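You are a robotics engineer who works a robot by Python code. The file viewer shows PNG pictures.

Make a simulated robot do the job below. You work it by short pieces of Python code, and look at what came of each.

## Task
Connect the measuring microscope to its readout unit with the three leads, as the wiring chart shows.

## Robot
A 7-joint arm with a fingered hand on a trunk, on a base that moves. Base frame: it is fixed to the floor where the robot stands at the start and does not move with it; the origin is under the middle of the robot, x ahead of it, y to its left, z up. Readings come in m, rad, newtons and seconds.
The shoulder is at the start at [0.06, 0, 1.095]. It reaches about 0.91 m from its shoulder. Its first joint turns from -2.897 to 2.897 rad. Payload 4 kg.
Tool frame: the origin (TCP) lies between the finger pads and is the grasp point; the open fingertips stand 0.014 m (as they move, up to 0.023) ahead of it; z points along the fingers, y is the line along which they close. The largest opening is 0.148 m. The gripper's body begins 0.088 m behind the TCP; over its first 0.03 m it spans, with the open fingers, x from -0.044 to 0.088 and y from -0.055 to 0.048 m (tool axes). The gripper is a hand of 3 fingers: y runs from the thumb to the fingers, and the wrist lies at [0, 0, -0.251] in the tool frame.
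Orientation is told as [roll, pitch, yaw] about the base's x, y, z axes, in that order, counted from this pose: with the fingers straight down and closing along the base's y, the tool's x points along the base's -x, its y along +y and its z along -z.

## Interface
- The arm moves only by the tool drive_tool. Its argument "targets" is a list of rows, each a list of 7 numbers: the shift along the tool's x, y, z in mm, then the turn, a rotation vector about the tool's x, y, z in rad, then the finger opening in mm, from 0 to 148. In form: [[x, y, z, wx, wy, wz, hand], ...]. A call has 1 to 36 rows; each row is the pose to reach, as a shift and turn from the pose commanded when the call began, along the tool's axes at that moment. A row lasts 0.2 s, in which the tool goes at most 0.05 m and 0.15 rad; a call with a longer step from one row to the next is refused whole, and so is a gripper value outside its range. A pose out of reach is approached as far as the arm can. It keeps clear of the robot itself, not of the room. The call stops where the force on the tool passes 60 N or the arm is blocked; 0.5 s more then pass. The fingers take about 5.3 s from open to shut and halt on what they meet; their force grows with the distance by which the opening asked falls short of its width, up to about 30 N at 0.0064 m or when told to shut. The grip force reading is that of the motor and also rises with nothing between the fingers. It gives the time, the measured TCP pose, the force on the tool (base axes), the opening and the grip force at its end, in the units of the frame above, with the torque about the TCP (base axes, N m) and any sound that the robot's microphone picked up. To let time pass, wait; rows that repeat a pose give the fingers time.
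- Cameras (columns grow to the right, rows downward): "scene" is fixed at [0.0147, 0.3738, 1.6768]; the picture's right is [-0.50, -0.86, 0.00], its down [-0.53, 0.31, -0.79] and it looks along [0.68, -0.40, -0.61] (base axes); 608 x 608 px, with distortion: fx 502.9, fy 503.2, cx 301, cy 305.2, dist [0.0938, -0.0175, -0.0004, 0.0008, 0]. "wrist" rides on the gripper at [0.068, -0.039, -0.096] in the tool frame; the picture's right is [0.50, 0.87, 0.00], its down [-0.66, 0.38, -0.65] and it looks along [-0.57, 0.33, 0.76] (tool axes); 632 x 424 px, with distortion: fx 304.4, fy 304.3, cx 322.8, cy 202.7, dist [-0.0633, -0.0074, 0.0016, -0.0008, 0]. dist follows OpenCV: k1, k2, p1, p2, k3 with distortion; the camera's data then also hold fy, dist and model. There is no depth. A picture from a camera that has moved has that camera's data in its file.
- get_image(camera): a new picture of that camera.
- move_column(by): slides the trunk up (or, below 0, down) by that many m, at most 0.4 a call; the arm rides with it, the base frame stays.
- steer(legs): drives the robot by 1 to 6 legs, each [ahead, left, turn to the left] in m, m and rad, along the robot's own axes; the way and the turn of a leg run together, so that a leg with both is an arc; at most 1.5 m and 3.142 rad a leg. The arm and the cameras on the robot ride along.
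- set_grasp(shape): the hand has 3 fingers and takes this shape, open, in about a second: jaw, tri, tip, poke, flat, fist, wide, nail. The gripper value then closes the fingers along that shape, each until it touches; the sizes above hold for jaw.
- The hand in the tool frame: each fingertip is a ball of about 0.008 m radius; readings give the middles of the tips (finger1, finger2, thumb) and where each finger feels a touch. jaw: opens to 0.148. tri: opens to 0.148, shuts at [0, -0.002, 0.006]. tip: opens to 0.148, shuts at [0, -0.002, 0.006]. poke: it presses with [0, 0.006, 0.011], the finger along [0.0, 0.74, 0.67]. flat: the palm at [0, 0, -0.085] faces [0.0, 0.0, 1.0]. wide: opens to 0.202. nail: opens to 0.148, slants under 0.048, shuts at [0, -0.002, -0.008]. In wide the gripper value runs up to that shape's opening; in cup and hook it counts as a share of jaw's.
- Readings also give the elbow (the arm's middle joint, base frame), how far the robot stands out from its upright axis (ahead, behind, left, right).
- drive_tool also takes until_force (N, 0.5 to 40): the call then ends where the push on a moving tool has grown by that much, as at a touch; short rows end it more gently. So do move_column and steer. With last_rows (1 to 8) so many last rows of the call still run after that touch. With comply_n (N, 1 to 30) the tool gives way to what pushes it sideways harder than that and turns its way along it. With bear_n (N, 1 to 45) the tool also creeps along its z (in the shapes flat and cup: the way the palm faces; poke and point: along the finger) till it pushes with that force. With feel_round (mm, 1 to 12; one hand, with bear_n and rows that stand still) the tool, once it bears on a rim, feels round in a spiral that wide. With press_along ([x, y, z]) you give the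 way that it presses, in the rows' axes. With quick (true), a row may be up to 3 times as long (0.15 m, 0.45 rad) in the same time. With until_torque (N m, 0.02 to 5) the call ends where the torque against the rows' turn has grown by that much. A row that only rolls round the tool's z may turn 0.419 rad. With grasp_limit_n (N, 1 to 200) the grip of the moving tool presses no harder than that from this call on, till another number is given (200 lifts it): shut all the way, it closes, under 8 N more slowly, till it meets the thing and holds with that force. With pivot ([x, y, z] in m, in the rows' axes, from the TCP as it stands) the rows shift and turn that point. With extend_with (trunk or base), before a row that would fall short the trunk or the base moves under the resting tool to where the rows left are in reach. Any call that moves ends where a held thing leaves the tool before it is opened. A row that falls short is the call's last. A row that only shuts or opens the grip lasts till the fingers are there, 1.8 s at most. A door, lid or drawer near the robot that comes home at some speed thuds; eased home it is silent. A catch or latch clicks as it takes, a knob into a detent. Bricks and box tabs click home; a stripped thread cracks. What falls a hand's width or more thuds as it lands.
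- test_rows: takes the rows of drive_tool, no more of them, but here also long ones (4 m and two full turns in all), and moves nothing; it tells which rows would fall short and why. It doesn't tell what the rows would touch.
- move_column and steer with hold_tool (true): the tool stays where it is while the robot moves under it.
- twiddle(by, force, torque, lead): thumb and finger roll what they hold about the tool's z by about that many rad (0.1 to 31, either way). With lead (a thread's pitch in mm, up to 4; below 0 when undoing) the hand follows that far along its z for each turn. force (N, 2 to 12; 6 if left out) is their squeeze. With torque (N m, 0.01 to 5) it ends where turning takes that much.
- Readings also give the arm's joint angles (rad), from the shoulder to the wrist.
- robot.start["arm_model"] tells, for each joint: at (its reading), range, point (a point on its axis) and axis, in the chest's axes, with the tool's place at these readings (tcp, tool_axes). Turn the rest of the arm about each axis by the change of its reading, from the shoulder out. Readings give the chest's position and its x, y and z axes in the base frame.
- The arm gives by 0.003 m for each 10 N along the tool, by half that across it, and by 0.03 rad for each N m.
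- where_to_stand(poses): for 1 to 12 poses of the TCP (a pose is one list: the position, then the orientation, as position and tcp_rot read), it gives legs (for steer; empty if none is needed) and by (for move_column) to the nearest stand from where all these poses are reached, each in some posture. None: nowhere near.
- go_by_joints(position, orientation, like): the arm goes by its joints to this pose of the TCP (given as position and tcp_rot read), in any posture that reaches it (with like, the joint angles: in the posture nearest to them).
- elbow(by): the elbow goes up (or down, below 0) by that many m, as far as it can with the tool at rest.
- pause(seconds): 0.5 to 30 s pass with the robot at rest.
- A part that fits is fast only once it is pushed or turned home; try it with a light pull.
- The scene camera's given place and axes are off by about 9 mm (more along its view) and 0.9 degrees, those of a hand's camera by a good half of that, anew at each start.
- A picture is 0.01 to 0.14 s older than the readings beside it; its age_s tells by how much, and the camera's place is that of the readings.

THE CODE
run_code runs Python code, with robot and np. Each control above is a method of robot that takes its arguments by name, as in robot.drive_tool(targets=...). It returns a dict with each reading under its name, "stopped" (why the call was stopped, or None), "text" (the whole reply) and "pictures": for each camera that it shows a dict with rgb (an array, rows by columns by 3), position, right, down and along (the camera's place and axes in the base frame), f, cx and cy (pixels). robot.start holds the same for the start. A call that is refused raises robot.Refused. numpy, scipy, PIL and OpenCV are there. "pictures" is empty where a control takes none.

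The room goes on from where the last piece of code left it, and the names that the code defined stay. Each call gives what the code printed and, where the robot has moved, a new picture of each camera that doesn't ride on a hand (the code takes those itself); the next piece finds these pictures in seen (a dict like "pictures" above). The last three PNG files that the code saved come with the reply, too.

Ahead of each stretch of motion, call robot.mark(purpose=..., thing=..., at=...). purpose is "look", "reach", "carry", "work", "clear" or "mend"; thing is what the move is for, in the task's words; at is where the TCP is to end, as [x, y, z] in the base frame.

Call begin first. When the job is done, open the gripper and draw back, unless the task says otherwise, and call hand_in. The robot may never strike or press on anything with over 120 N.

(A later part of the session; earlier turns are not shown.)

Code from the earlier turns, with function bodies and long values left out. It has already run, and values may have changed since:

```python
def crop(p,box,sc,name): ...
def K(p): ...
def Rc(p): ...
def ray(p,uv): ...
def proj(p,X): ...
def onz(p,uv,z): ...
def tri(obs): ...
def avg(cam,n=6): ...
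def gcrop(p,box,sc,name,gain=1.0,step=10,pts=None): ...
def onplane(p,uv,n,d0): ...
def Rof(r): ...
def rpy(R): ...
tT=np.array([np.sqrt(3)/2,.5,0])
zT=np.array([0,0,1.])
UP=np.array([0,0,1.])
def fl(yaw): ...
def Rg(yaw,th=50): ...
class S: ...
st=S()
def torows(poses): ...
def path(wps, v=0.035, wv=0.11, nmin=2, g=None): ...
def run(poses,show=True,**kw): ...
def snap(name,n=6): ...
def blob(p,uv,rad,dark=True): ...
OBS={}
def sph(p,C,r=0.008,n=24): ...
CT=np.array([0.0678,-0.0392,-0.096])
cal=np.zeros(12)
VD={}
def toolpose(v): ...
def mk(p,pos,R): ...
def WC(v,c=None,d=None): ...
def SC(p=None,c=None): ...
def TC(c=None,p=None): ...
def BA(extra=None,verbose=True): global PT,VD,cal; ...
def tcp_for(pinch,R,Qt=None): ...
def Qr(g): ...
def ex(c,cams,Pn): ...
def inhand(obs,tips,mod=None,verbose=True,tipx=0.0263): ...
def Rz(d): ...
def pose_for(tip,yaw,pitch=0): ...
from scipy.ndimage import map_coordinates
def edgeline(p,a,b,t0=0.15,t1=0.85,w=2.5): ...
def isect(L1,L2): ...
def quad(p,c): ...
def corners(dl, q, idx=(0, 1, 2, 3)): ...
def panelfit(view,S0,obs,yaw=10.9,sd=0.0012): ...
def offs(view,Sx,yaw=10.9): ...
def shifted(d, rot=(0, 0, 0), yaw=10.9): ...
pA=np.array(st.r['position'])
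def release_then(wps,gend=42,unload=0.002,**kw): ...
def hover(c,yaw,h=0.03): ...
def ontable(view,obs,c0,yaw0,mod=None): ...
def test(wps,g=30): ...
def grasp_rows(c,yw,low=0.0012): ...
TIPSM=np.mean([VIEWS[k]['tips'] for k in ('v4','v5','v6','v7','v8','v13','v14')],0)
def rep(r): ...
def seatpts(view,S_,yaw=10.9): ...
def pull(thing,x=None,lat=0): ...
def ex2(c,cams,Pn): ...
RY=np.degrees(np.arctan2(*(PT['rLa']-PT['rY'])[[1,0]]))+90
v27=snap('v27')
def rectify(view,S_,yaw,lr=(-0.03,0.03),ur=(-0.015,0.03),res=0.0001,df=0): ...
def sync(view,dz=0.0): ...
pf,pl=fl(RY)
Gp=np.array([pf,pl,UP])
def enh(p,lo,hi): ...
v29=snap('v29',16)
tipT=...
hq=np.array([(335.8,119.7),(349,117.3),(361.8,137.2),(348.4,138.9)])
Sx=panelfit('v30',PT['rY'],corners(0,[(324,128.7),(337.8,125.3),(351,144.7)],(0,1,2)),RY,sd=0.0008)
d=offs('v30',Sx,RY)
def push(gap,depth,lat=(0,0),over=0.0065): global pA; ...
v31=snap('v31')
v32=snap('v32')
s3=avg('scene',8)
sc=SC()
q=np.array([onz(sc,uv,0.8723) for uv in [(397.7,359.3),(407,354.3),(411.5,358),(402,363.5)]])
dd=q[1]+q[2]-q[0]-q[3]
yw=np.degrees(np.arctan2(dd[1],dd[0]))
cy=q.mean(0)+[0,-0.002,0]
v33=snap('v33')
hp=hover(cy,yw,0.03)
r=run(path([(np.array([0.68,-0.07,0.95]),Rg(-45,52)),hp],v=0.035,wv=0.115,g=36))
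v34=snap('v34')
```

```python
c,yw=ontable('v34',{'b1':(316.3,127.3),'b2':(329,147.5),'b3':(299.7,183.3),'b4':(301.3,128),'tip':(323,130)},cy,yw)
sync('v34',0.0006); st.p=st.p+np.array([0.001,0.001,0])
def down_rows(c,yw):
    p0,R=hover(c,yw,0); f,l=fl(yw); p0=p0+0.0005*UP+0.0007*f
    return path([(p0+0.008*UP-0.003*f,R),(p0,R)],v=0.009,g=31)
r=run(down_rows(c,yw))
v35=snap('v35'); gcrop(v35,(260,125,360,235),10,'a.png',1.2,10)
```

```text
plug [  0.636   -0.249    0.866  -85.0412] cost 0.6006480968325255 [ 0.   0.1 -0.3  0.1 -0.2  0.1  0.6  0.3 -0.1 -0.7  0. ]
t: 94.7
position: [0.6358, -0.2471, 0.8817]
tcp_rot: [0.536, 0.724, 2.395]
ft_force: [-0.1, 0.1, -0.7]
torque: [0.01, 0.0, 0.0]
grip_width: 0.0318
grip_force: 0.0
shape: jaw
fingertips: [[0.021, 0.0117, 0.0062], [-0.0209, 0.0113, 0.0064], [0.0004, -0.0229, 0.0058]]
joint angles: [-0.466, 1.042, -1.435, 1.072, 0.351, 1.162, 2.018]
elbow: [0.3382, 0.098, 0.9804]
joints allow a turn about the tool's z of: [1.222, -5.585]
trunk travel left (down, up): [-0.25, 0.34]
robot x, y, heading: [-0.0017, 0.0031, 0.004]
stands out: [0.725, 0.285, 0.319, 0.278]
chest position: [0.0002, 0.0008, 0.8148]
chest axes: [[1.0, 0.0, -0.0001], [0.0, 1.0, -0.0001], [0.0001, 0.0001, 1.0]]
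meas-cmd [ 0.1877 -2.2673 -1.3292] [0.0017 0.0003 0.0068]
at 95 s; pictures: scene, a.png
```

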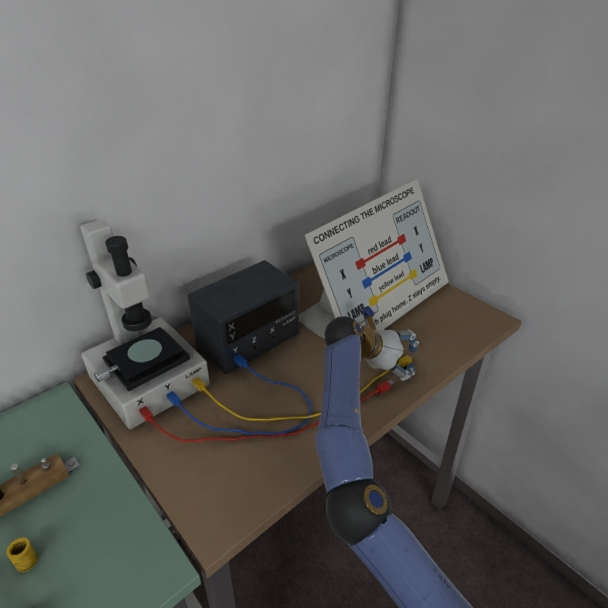

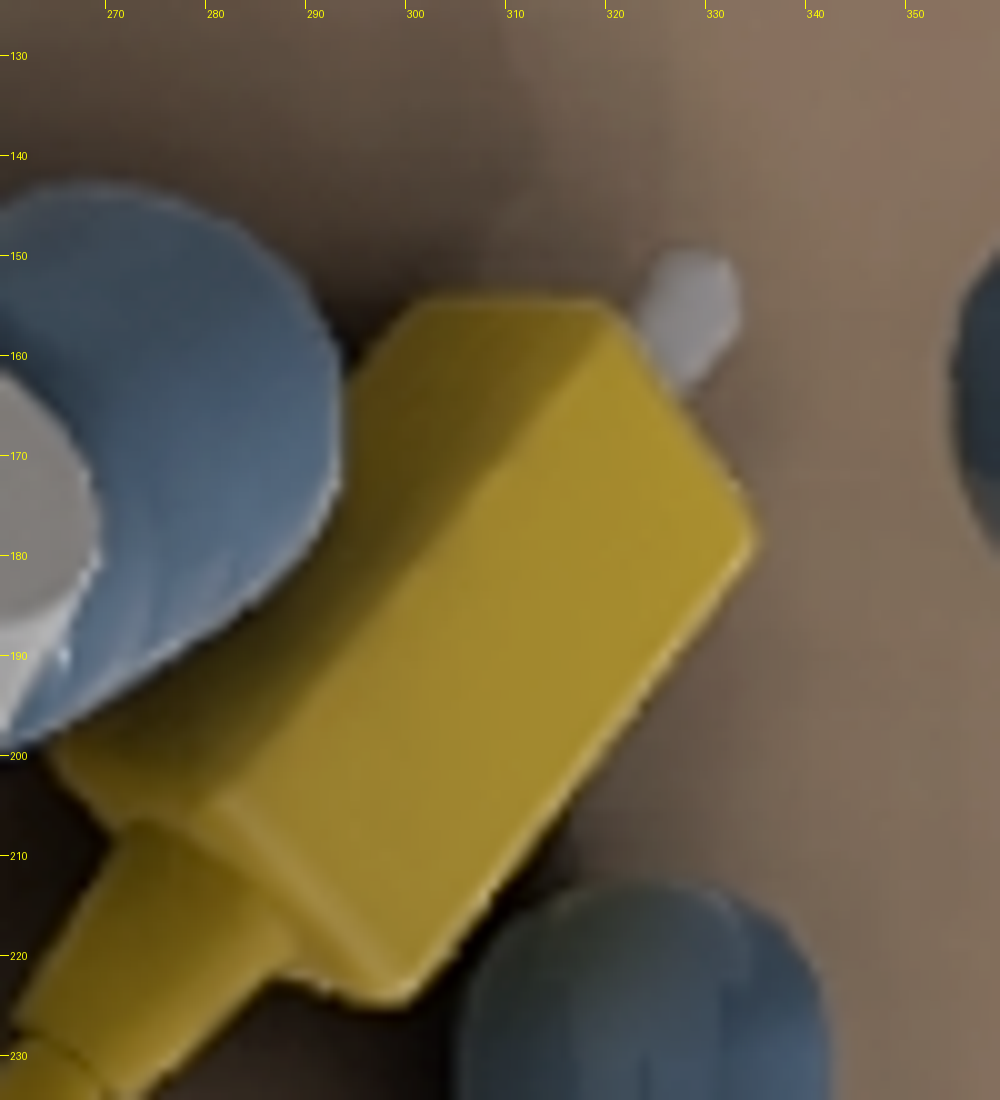

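```python
def close_rows(view,c,yw,low=0.0018):
    f,l=fl(yw); R=st.R; want=hover(c,yw,0)[0]-0.0005*UP+0.0007*f+UP*(c[2]-0.866); e=want-WC(view)['P']; print('corr f,l,u',np.array([f,l,UP])@e*1000)
    dq=R@(Qr(31)-Qr(22))
    return [(st.p+e*k+dq*a-UP*low*b,R,g) for k,a,b,g in [(0.7,0.4,0.2,27),(1,0.8,0.5,23),(1,1,0.9,19),(1,1,1,0)]]
c,yw=ontable('v35',{'b1':(320.3,154.5),'b2':(335.7,178.3),'b3':(300,225.5),'b4':(301.3,154),'b0':(281.5,203.3),'tip':(328.5,154.8)},c,yw)
r=run(close_rows('v35',c,yw),grasp_limit_n=22)
v36=snap('v36'); gcrop(v36,(265,125,365,245),9,'a.png',1.2,10)
```

```text
plug [  0.6364  -0.2492   0.866  -84.8997] cost 1.524337903144883 [-0.   0.3  0.  -0.8  0.   0.6  1.1 -0.3 -0.3 -0.1 -0.7  0.4 -0.1]
corr f,l,u [-2.0986  1.4056  0.0065]
t: 96.1
position: [0.6366, -0.2413, 0.879]
tcp_rot: [0.537, 0.724, 2.393]
ft_force: [-1.0, 0.8, 1.3]
torque: [-0.02, -0.01, -0.01]
grip_width: 0.0211
grip_force: 15.1
shape: jaw
fingertips: [[0.0028, 0.0027, -0.0023], [-0.0122, 0.0087, 0.0045], [0.0005, -0.015, 0.0041]]
touch: [[-0.0025, 0.0027, 0.0074], [-0.0088, 0.005, 0.0035], [-0.0021, -0.0098, 0.0041]]
joint angles: [-0.475, 1.047, -1.435, 1.075, 0.351, 1.164, 2.026]
elbow: [0.3376, 0.1005, 0.977]
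joints allow a turn about the tool's z of: [1.222, -5.585]
trunk travel left (down, up): [-0.25, 0.34]
robot x, y, heading: [-0.0017, 0.0031, 0.004]
stands out: [0.726, 0.285, 0.319, 0.261]
chest position: [0.0001, 0.0008, 0.8148]
chest axes: [[1.0, 0.0, 0.0001], [0.0, 1.0, -0.0001], [-0.0001, 0.0001, 1.0]]
meas-cmd [-0.1008 -0.1234 -0.5121] [0.0011 0.0008 0.0041]
at 96 s; pictures: scene, a.png
```

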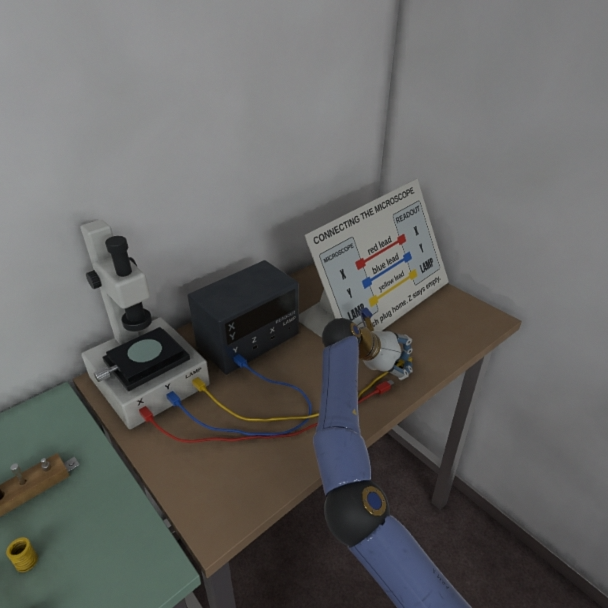

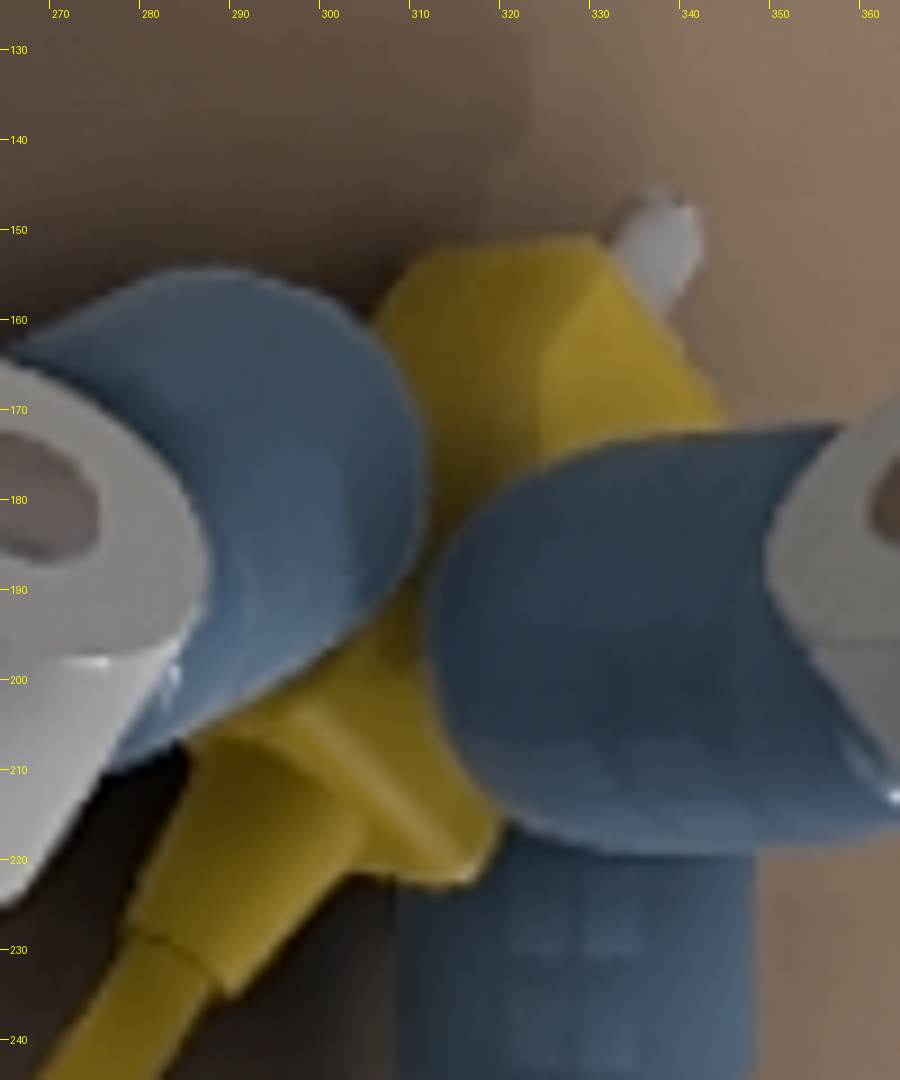

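```python
CH0=onz(WC('v27'),(93,133),0.8605); print(CH0)
print(np.array([(onz(WC('v29'),uv,0.862)-PT['rLa'])@Gp.T for uv in [(380,422),(404,366),(427,311)]])*1000, Gp@(CH0-PT['rLa'])*1000)
CHT=np.array([0.867,-0.1166,1.123]); cf,cl=fl(13.7)
chart=np.array([CH0+(CHT-CH0)*a-cl*b for a in np.linspace(0,1,60) for b in np.linspace(0,0.3,50)])
rad=[tT,np.array([-tT[0],tT[1],0]),np.array([0,-1.,0])]
HS=[(d_*r_+zT*z_,s_) for d_ in rad for r_,z_,s_ in [(0.016,0.004,0.011),(0.032,-0.014,0.012),(0.051,-0.044,0.014),(0.04,-0.085,0.014)]]+[(zT*-0.125,0.055),(CT+np.array([.005,-.003,-.008]),0.025),(zT*-0.25,0.05)]
def clearance(ps):
    return np.array([min(np.linalg.norm(chart-(p+R@h),axis=1).min()-s_ for h,s_ in HS+[(tipT,0.007)]) for p,R,g in ps])
tipT,RpT=inhand({'tip':(334.5,151.7),'b1':(328,151.3),'b4':(309,152.8),'b3':(315.5,223),'sr':(283,232)},TIPSM,tipx=0.0245)
sync('v36')
end=pose_for(PT['rLa']-0.010*pf+0.001*UP,RY)
wps=[(st.p+np.array([0.0,0.006,0.028]),st.R),pose_for([0.668,-0.165,0.915],-60),pose_for([0.72,-0.085,0.912],-25),pose_for(PT['rLa']-0.045*pf+0.005*UP+0.003*pl,3),end]
ps=path(wps,v=0.02,wv=0.1); print(len(ps),(clearance(ps)*1000).round()); print(clearance([(*pose_for(PT['rLa']+x*pf,RY),0) for x in(-0.02,0,0.012)]))
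print(robot.test_rows(targets=torows(ps))['text'])
```

```text
[ 0.7207 -0.1539  0.8605]
[[-115.7694  -63.847   -35.4717]
 [ -64.8468  -63.104   -35.4717]
 [  -8.5976  -63.1604  -35.4717]] [-135.7211  -72.5383  -36.9717]
centre [  5.6325  -0.6166 -13.2305] tip [ 30.0307   0.2958 -15.266 ] roll,pitch(down),yaw [-2.159   4.7657  2.1415] sd [0.9139 0.6223 0.4985] cost 3.406762613799204 pinch in plug [-8.007   0.7475  5.4401]
25 [46. 50. 54. 58. 61. 63. 68. 69. 69. 61. 56. 54. 55. 57. 60. 61. 63. 64. 56. 47. 34. 24. 18. 17. 16.]
[0.0148 0.0203 0.025 ]
every row is in reach
fingertips at the last pose, as now bent (base frame): [[0.8, -0.065, 0.916], [0.801, -0.078, 0.904], [0.796, -0.052, 0.904]]
at 96 s; pictures: scene
```

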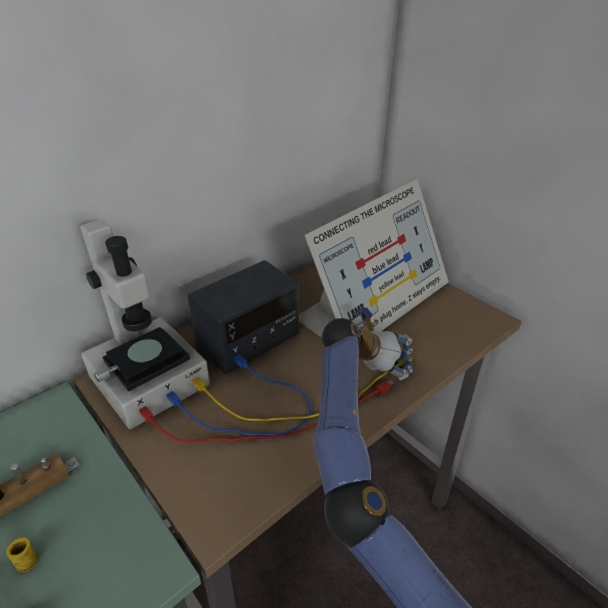

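```python
print(np.array([(onz(WC('v27'),uv,0.8605)-PT['rLa'])@Gp.T for uv in [(0,67),(45,100),(85,130),(93,133),(150,72),(222,0)]])*1000)
ed=[CH0+(CHT-CH0)*a for a in np.linspace(0,1,15)]+[CH0+cf*a for a in np.linspace(0,0.2,11)]
gcrop(v33,(280,200,632,424),3,'a.png',1.4,20,proj(WC('v33'),ed)); gcrop(v29,(280,200,632,424),3,'b.png',1.4,20,proj(WC('v29'),ed)); gcrop(v27,(0,0,240,160),4,'c.png',1.4,20,proj(WC('v27'),ed[:3]+ed[15:19]))
```

```text
[[ -99.826   -69.189   -36.9717]
 [-117.226   -70.7687  -36.9717]
 [-133.1213  -71.5411  -36.9717]
 [-135.7211  -72.5383  -36.9717]
 [-133.7099 -105.7727  -36.9717]
 [-130.6635 -154.8145  -36.9717]]
at 96 s; pictures: a.png, b.png, c.png
```

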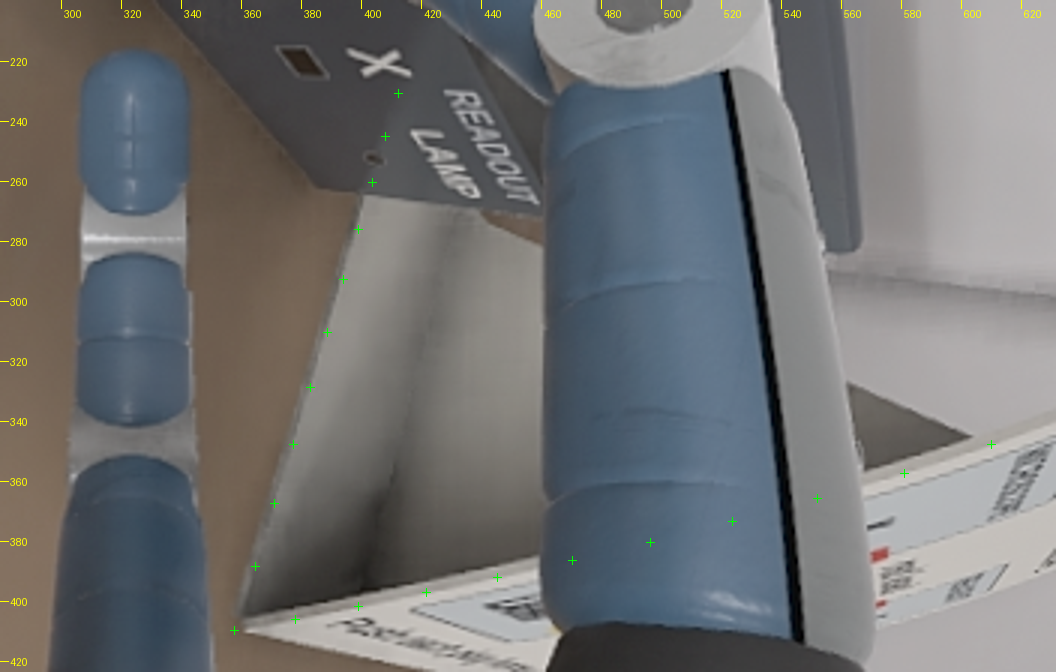

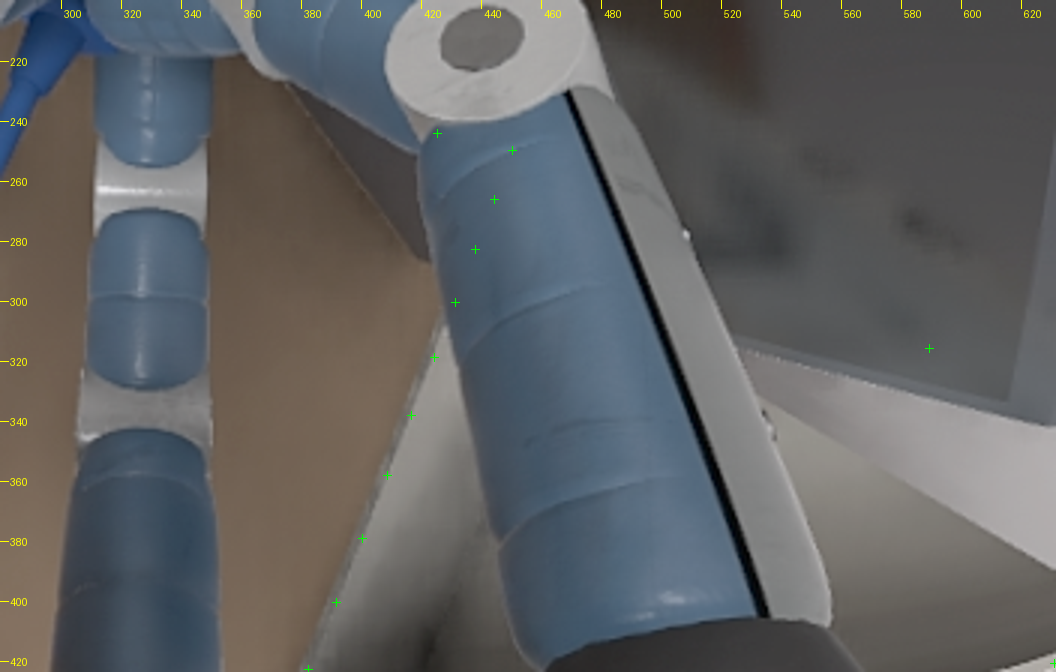

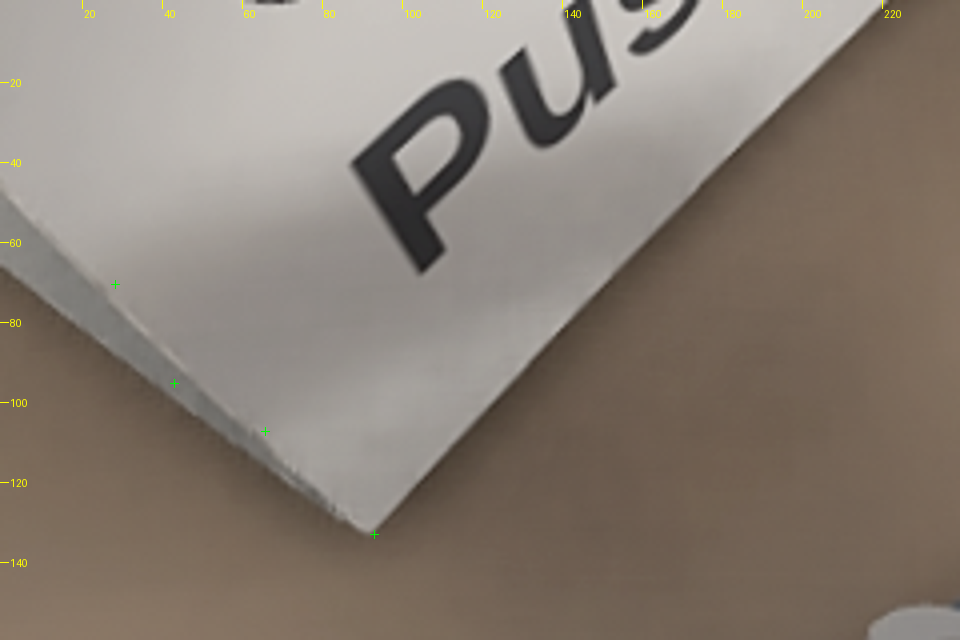

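```python
robot.mark(purpose='carry',thing='yellow lead plug to readout socket LAMP',at=list(end[0]))
r=run(ps)
OBS['rZ']['v33']=blob(v33,(349,179),10); OBS['rX']['v33']=blob(v33,(380.3,220.3),8); OBS['rLa']['v33']=blob(v33,(404,252.3),3.5)
OBS['rY']['v29']=isect((hq[0],hq[2]-hq[0]),(hq[1],hq[3]-hq[1]))
BA(ex2,False); print(cal)
for k in ('rY','rZ','rX','rLa'): print(k,PT[k],{v:np.round(proj(SC() if v=='s' else WC(v),PT[k])[0]-uv,1).tolist() for v,uv in OBS[k].items()})
v37=snap('v37',16); gcrop(v37,(0,0,632,424),2,'a.png',1.2,50); gcrop(enh(v37,10,110),(295,108,370,178),14,'b.png',1.0,5,proj(WC('v37'),PT['rLa'])); gcrop(enh(v37,0,160),(265,190,335,245),14,'c.png',1.2,5)
```

```text
t: 101.6
position: [0.7987, -0.0659, 0.9117]
tcp_rot: [0.578, 0.809, -2.232]
ft_force: [-0.1, -0.1, 0.7]
torque: [-0.01, 0.0, -0.01]
grip_width: 0.0206
grip_force: 21.9
shape: jaw
fingertips: [[0.0028, 0.0015, -0.0009], [-0.0124, 0.0083, 0.0045], [0.0005, -0.015, 0.0041]]
touch: [[0.0001, 0.0002, 0.0082], [-0.0099, 0.0044, 0.0041], [-0.0014, -0.0117, 0.0034]]
joint angles: [0.045, 0.614, -0.248, 1.126, 0.801, 0.616, 0.258]
elbow: [0.2835, -0.0192, 1.07]
joints allow a turn about the tool's z of: [2.793, -4.189]
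trunk travel left (down, up): [-0.25, 0.34]
robot x, y, heading: [-0.0017, 0.0031, 0.004]
stands out: [0.816, 0.285, 0.319, 0.261]
chest position: [0.0002, 0.0007, 0.815]
chest axes: [[1.0, 0.0, -0.0001], [0.0, 1.0, -0.0001], [0.0001, 0.0001, 1.0]]
meas-cmd [-0.7709 -1.7012  0.4871] [-0.0055 -0.0004 -0.005 ]
[ 0.002   0.0001  0.0001  0.0046 -0.0014  0.0078  0.0042  0.0002  0.0047  0.0059 -0.0018  0.0075]
rY [0.8102 0.0961 0.8971] {'v19': [0.1, 0.1], 's': [-0.0, 0.0], 'v29': [0.1, 0.1]}
rZ [0.8201 0.0453 0.897 ] {'v1': [0.1, 0.2], 's': [0.1, -0.0], 'v20': [0.0, 0.1], 'v0': [-0.0, 0.1], 'v19': [-0.0, -0.0], 'v33': [-0.0, 0.0]}
rX [ 0.8299 -0.0055  0.897 ] {'v0': [0.1, -0.0], 's': [0.0, -0.0], 'v19': [0.1, 0.0], 'v33': [-0.2, 0.0]}
rLa [ 0.8398 -0.0563  0.897 ] {'v0': [0.2, 0.2], 's': [0.2, 0.1], 'v19': [-0.5, -0.1], 'v33': [0.5, -0.0]}
at 102 s; pictures: scene, a.png, b.png, c.png
```

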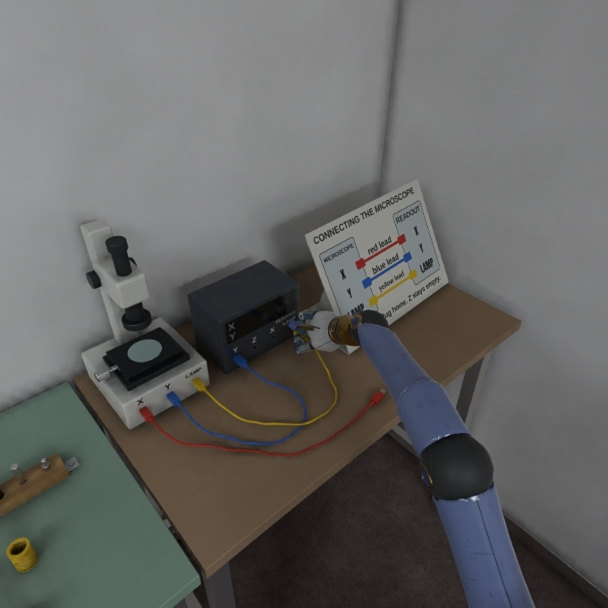

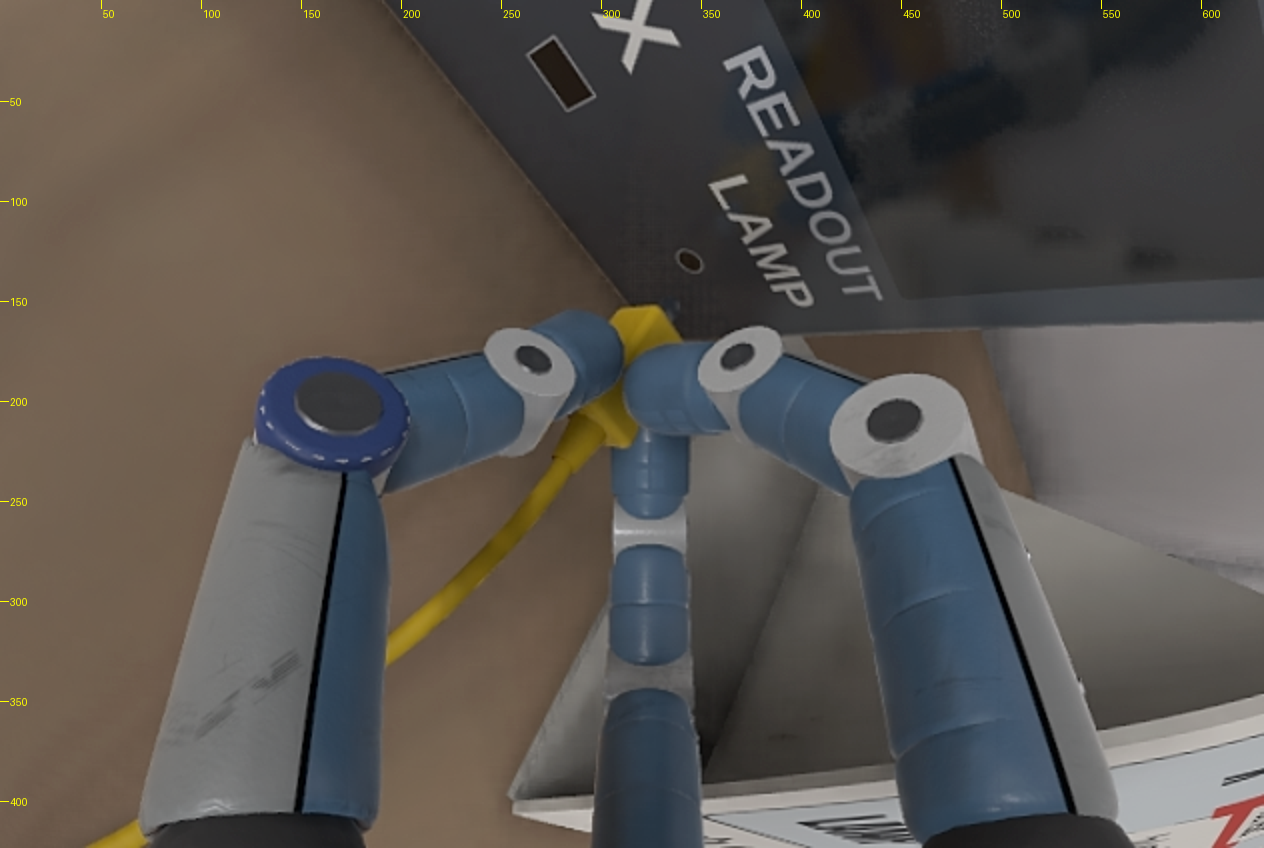

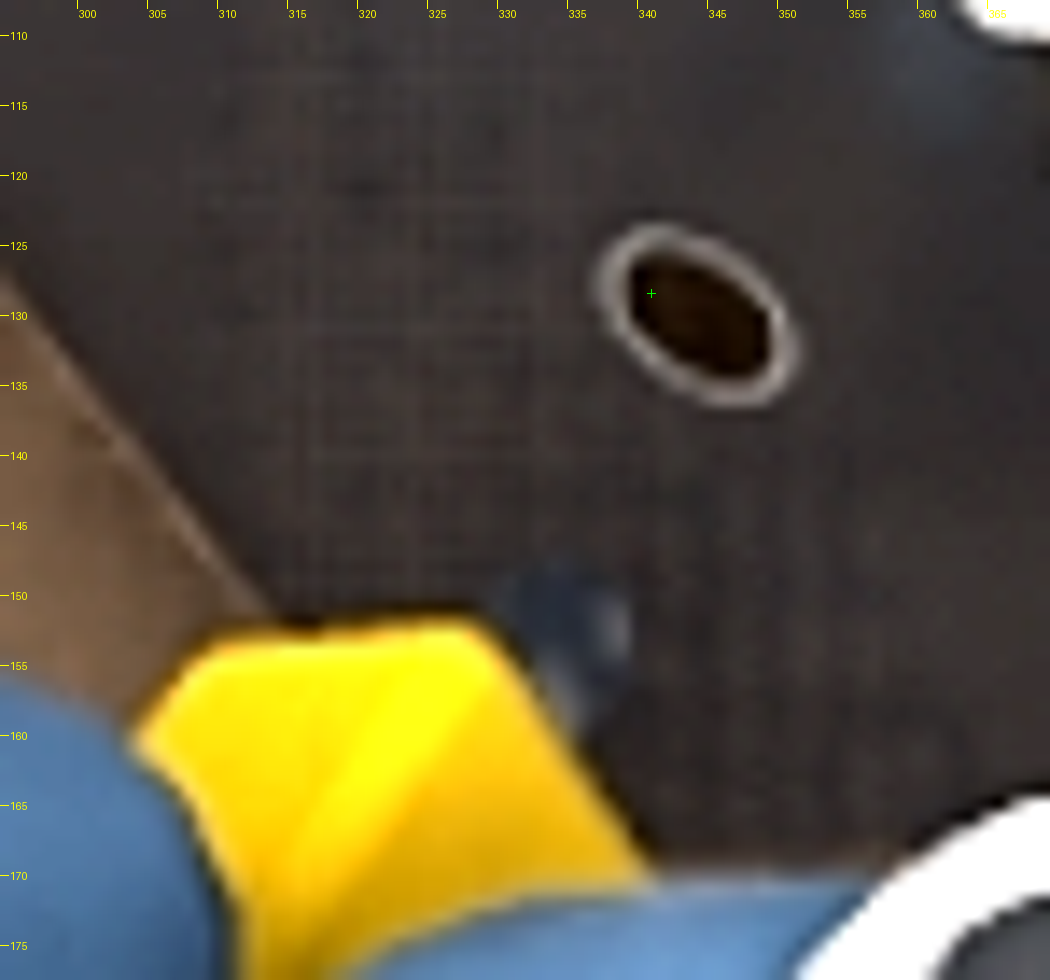

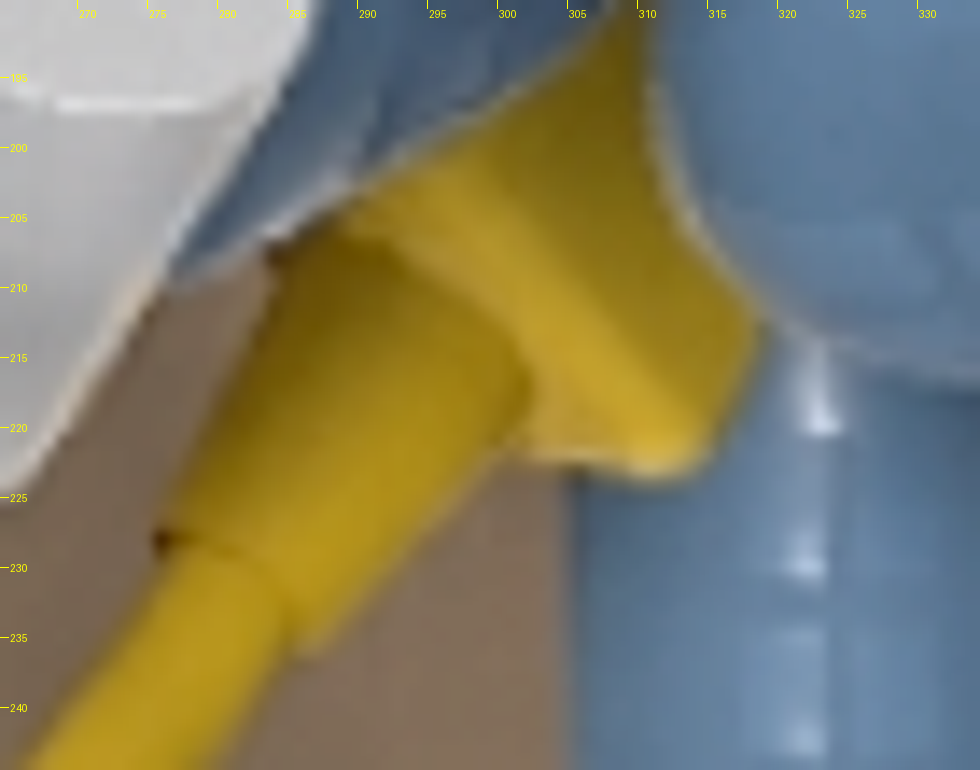

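```python
def ridgequad(p,c):
    img=p['rgb'].astype(float).mean(2)
    for it in range(3):
        L=[]
        for i in range(4):
            a=np.array(c[i],float);b=np.array(c[(i+1)%4],float); d_=(b-a)/np.linalg.norm(b-a); n=np.array([-d_[1],d_[0]]); ss=np.linspace(-2,2,41); pts=[]
            for t in np.linspace(.15,.85,12):
                xy=a+t*(b-a)+ss[:,None]*n; g=map_coordinates(img,[xy[:,1],xy[:,0]],order=1); g=np.clip(g-(g.max()+max(g[0],g[-1]))/2,0,None)+1e-9; pts.append((g@xy)/g.sum())
            pts=np.array(pts); m=pts.mean(0); L.append((m,np.linalg.svd(pts-m)[2][0]))
        c=np.array([isect(L[i-1],L[i]) for i in range(4)])
    return c,isect((c[0],c[2]-c[0]),(c[1],c[3]-c[1]))
xq,xc=ridgequad(v37,[(263.5,27),(277,18),(297,48),(284,55)]); print(xq,xc)
OBS['rX']['v37']=xc; OBS['rLa']['v37']=blob(v37,(344.3,130),9); print(OBS['rLa']['v37'])
BA(ex2,False); print(cal,VD['v37'])
for k in ('rY','rZ','rX','rLa'): print(k,PT[k],{v:np.round(proj(SC() if v=='s' else WC(v),PT[k])[0]-uv,1).tolist() for v,uv in OBS[k].items()})
tipT,RpT=inhand({'tip':(334.6,152.9),'b1':(328.7,151.8),'b4':(309.3,153),'b3':(314,223.6),'sr':(281,232)},(TIPSM*2+v36['tips']+v37['tips'])/4,tipx=0.0245)
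d=offs('v37',PT['rLa'],RY)
Sx=panelfit('v37',PT['rLa'],[((0,0),OBS['rLa']['v37']),((0.052,0),xc)],RY,sd=0.001); d=offs('v37',Sx,RY)
```

```text
[[262.9085  27.0602]
 [276.708   17.5764]
 [297.2703  47.6117]
 [283.2656  55.1474]] [280.1647  37.3809]
[344.5398 130.3595]
[ 0.0022 -0.0002 -0.0001  0.0052 -0.0018  0.007   0.0032  0.0014  0.0049  0.0044 -0.0022  0.0077] [-0.0003  0.0007 -0.0005 -0.      0.0001  0.0001]
rY [0.8102 0.0962 0.8972] {'v19': [-0.0, 0.1], 's': [-0.1, 0.1], 'v29': [0.2, 0.1]}
rZ [0.8203 0.0451 0.8972] {'v1': [0.1, 0.2], 's': [0.1, -0.0], 'v20': [-0.0, 0.2], 'v0': [-0.1, 0.2], 'v19': [0.0, -0.0], 'v33': [-0.0, 0.0]}
rX [ 0.8304 -0.006   0.8972] {'v0': [-0.1, -0.1], 's': [0.1, -0.0], 'v19': [0.2, 0.0], 'v33': [-0.1, 0.1], 'v37': [-0.1, -0.0]}
rLa [ 0.8405 -0.0571  0.8971] {'v0': [-0.0, 0.2], 's': [0.3, 0.1], 'v19': [-0.4, -0.1], 'v33': [0.6, -0.0], 'v37': [-0.1, -0.1]}
centre [  5.1746  -0.2161 -12.9927] tip [ 29.5904   0.0571 -15.0029] roll,pitch(down),yaw [-0.9154  4.7064  0.6409] sd [0.9112 0.6198 0.4929] cost 0.7684168923428133 pinch in plug [-7.0778  0.1715  4.8824]
socket - tip (f,l,u) mm [12.516   1.1968 -1.9023]  plug rpy [ 1.0351 -0.0172 -1.7652]
socket shift f,l,u [-0.155   0.0587  0.1664] cost 0.0756657949763445
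socket - tip (f,l,u) mm [12.3609  1.2555 -1.736 ]  plug rpy [ 1.0351 -0.0172 -1.7652]
at 102 s; pictures: none, as the robot has not moved
```

```python
robot.mark(purpose='work',thing='push yellow plug into readout socket LAMP',at=list(st.p+0.022*pf))
r=run(path([shifted([d[0]-0.003,d[1]-0.0002,d[2]-0.0003],(-0.5,0,1.3))],v=0.004),show=False)
v38=snap('v38',16); gcrop(enh(v38,10,110),(295,108,370,178),14,'b.png',1.0,5,proj(WC('v38'),PT['rLa'])); offs('v38',PT['rLa'],RY)
g0=proj(WC('v38'),[PT['rX']+pl*a*0.007+UP*b*0.005 for a,b in[(1,-1),(1,1),(-1,1),(-1,-1)]])
gcrop(v38,(230,20,310,90),10,'a.png',1.5,10,g0)
```

```text
socket - tip (f,l,u) mm [ 2.3992 -0.261  -0.0428]  plug rpy [ 1.0647  0.0635 -0.4886]
at 103 s; pictures: scene, b.png, a.png
```

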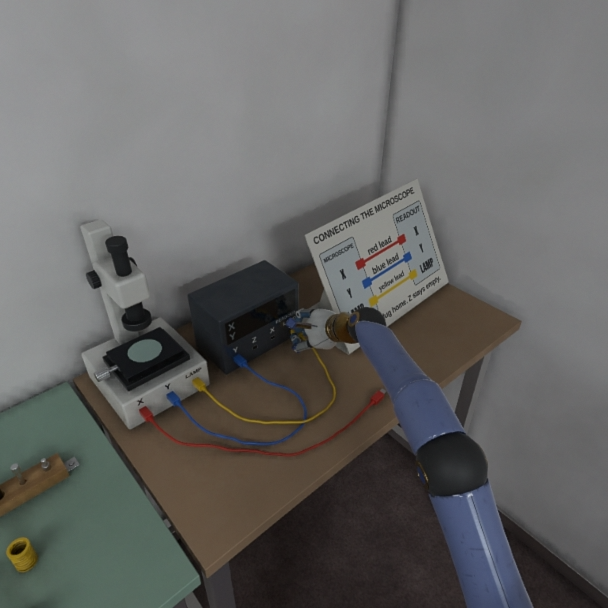

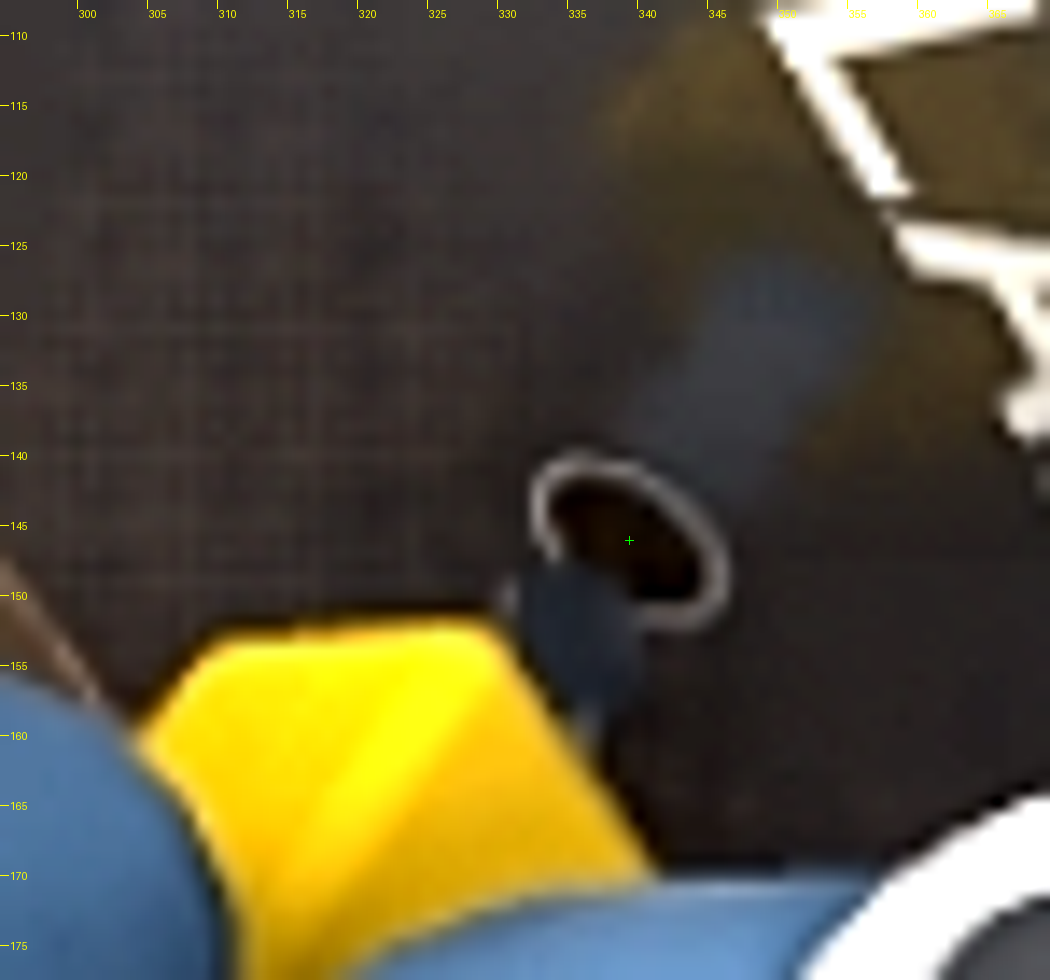

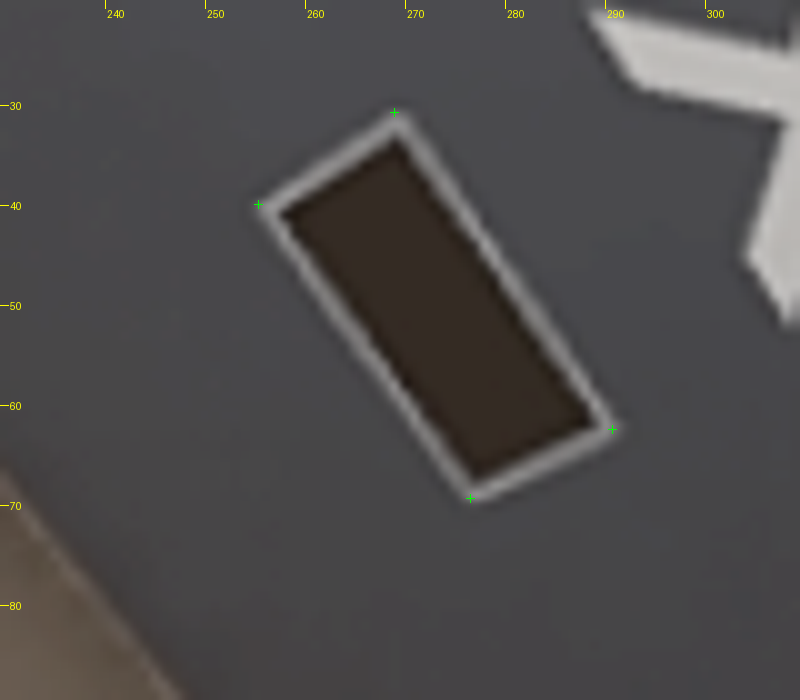

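```python
r=push(0.0025,0.010,(-0.0003,-0.0007))
v39=snap('v39'); gcrop(v39,(265,110,385,245),8,'b.png',1.6,10)
```

```text
stopped: None | heard: None | moved [ 5.4957 -1.0756  0.8   ] F [-4.9666  1.1758  1.6   ] cmd-meas [ 2.3127  0.9265 -1.8248]
stopped: None | heard: snap | moved [13.6691  0.076   0.5   ] F [-14.1469   1.6479   0.    ] cmd-meas [ 5.6393 -0.2599 -1.5248]
at 106 s; pictures: scene, b.png
```

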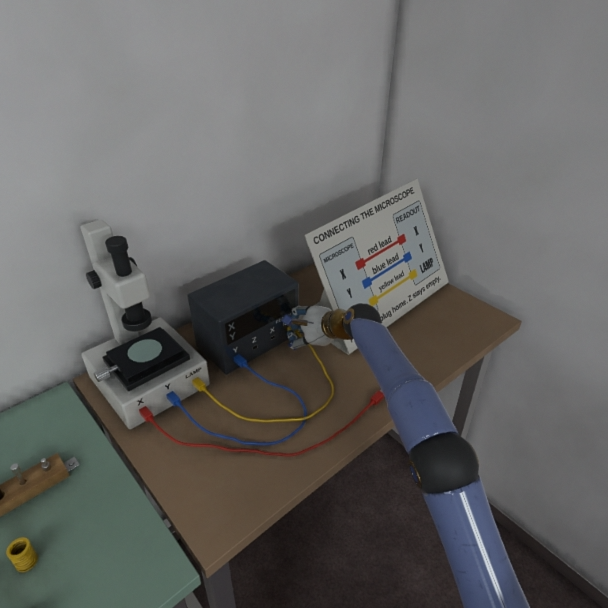

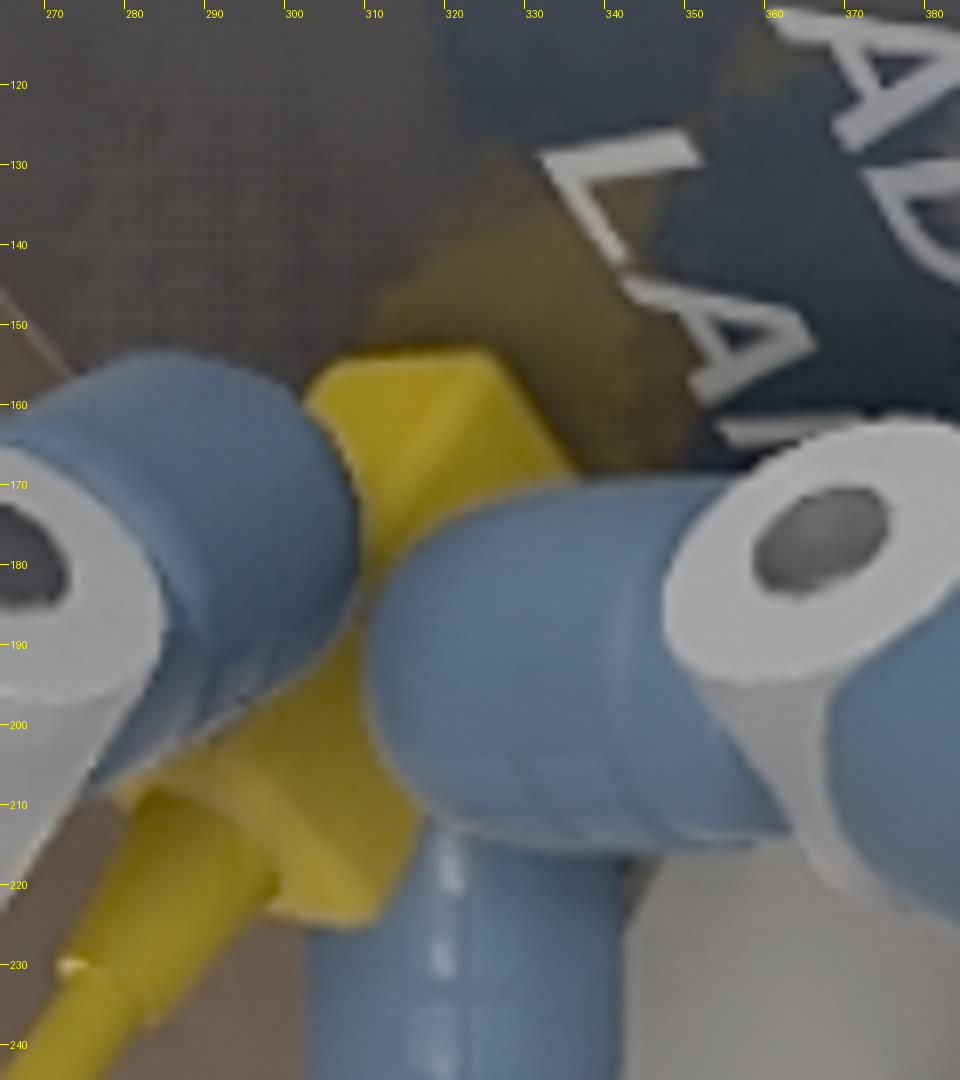

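```python
r=pull('yellow plug in readout socket LAMP',0.0082)
v40=snap('v40'); gcrop(v40,(265,110,385,245),8,'b.png',1.6,10)
out=shifted([-0.04,0.008,0.035],(0,0,-3))
print((clearance(release_then([out],gend=36,v=0.02))*1000).round())
```

```text
stopped: None | heard: None | moved [11.2946  0.4388  0.    ] F [ 0.8448 -0.3691  2.8   ] cmd-meas [-0.1862 -0.5979 -1.0248]
[23. 24. 22. 17. 17. 24. 32.]
at 107 s; pictures: scene, b.png
```

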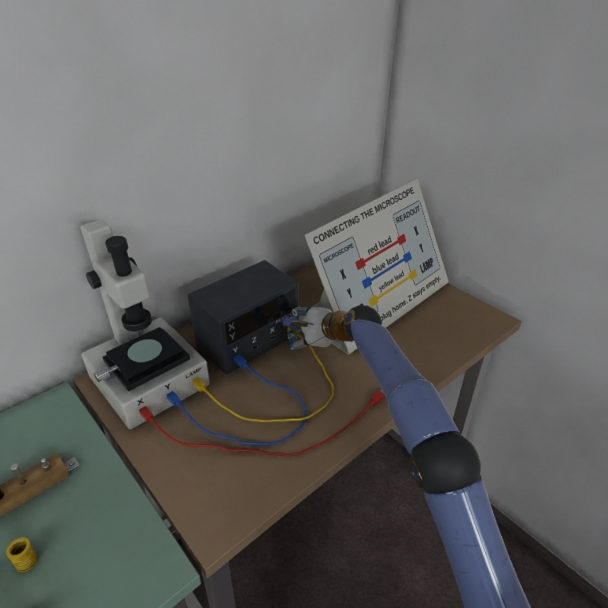

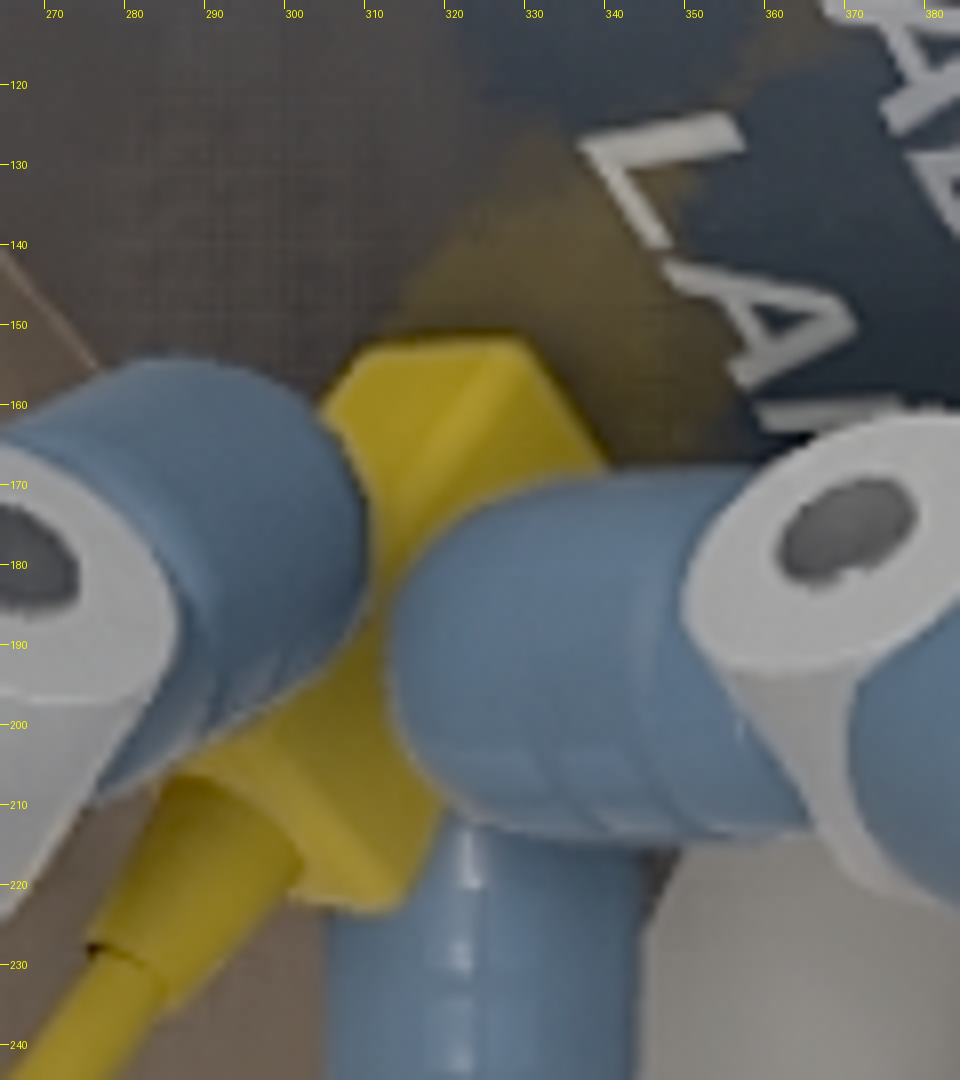

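```python
r=run([(*shifted([-0.0016,0,0.0008]),0)],show=False); rep(r)
v41=snap('v41'); gcrop(v41,(265,110,385,245),8,'b.png',1.6,10)
s4=avg('scene',8); gcrop(s4,(330,365,410,425),13,'a.png',1.3,10)
```

```text
stopped: None | heard: None | moved [10.8828  0.4175 -0.3   ] F [ 3.3964 -0.8685  0.5   ] cmd-meas [-1.3744 -0.5717  0.0752]
at 108 s; pictures: scene, b.png, a.png
```

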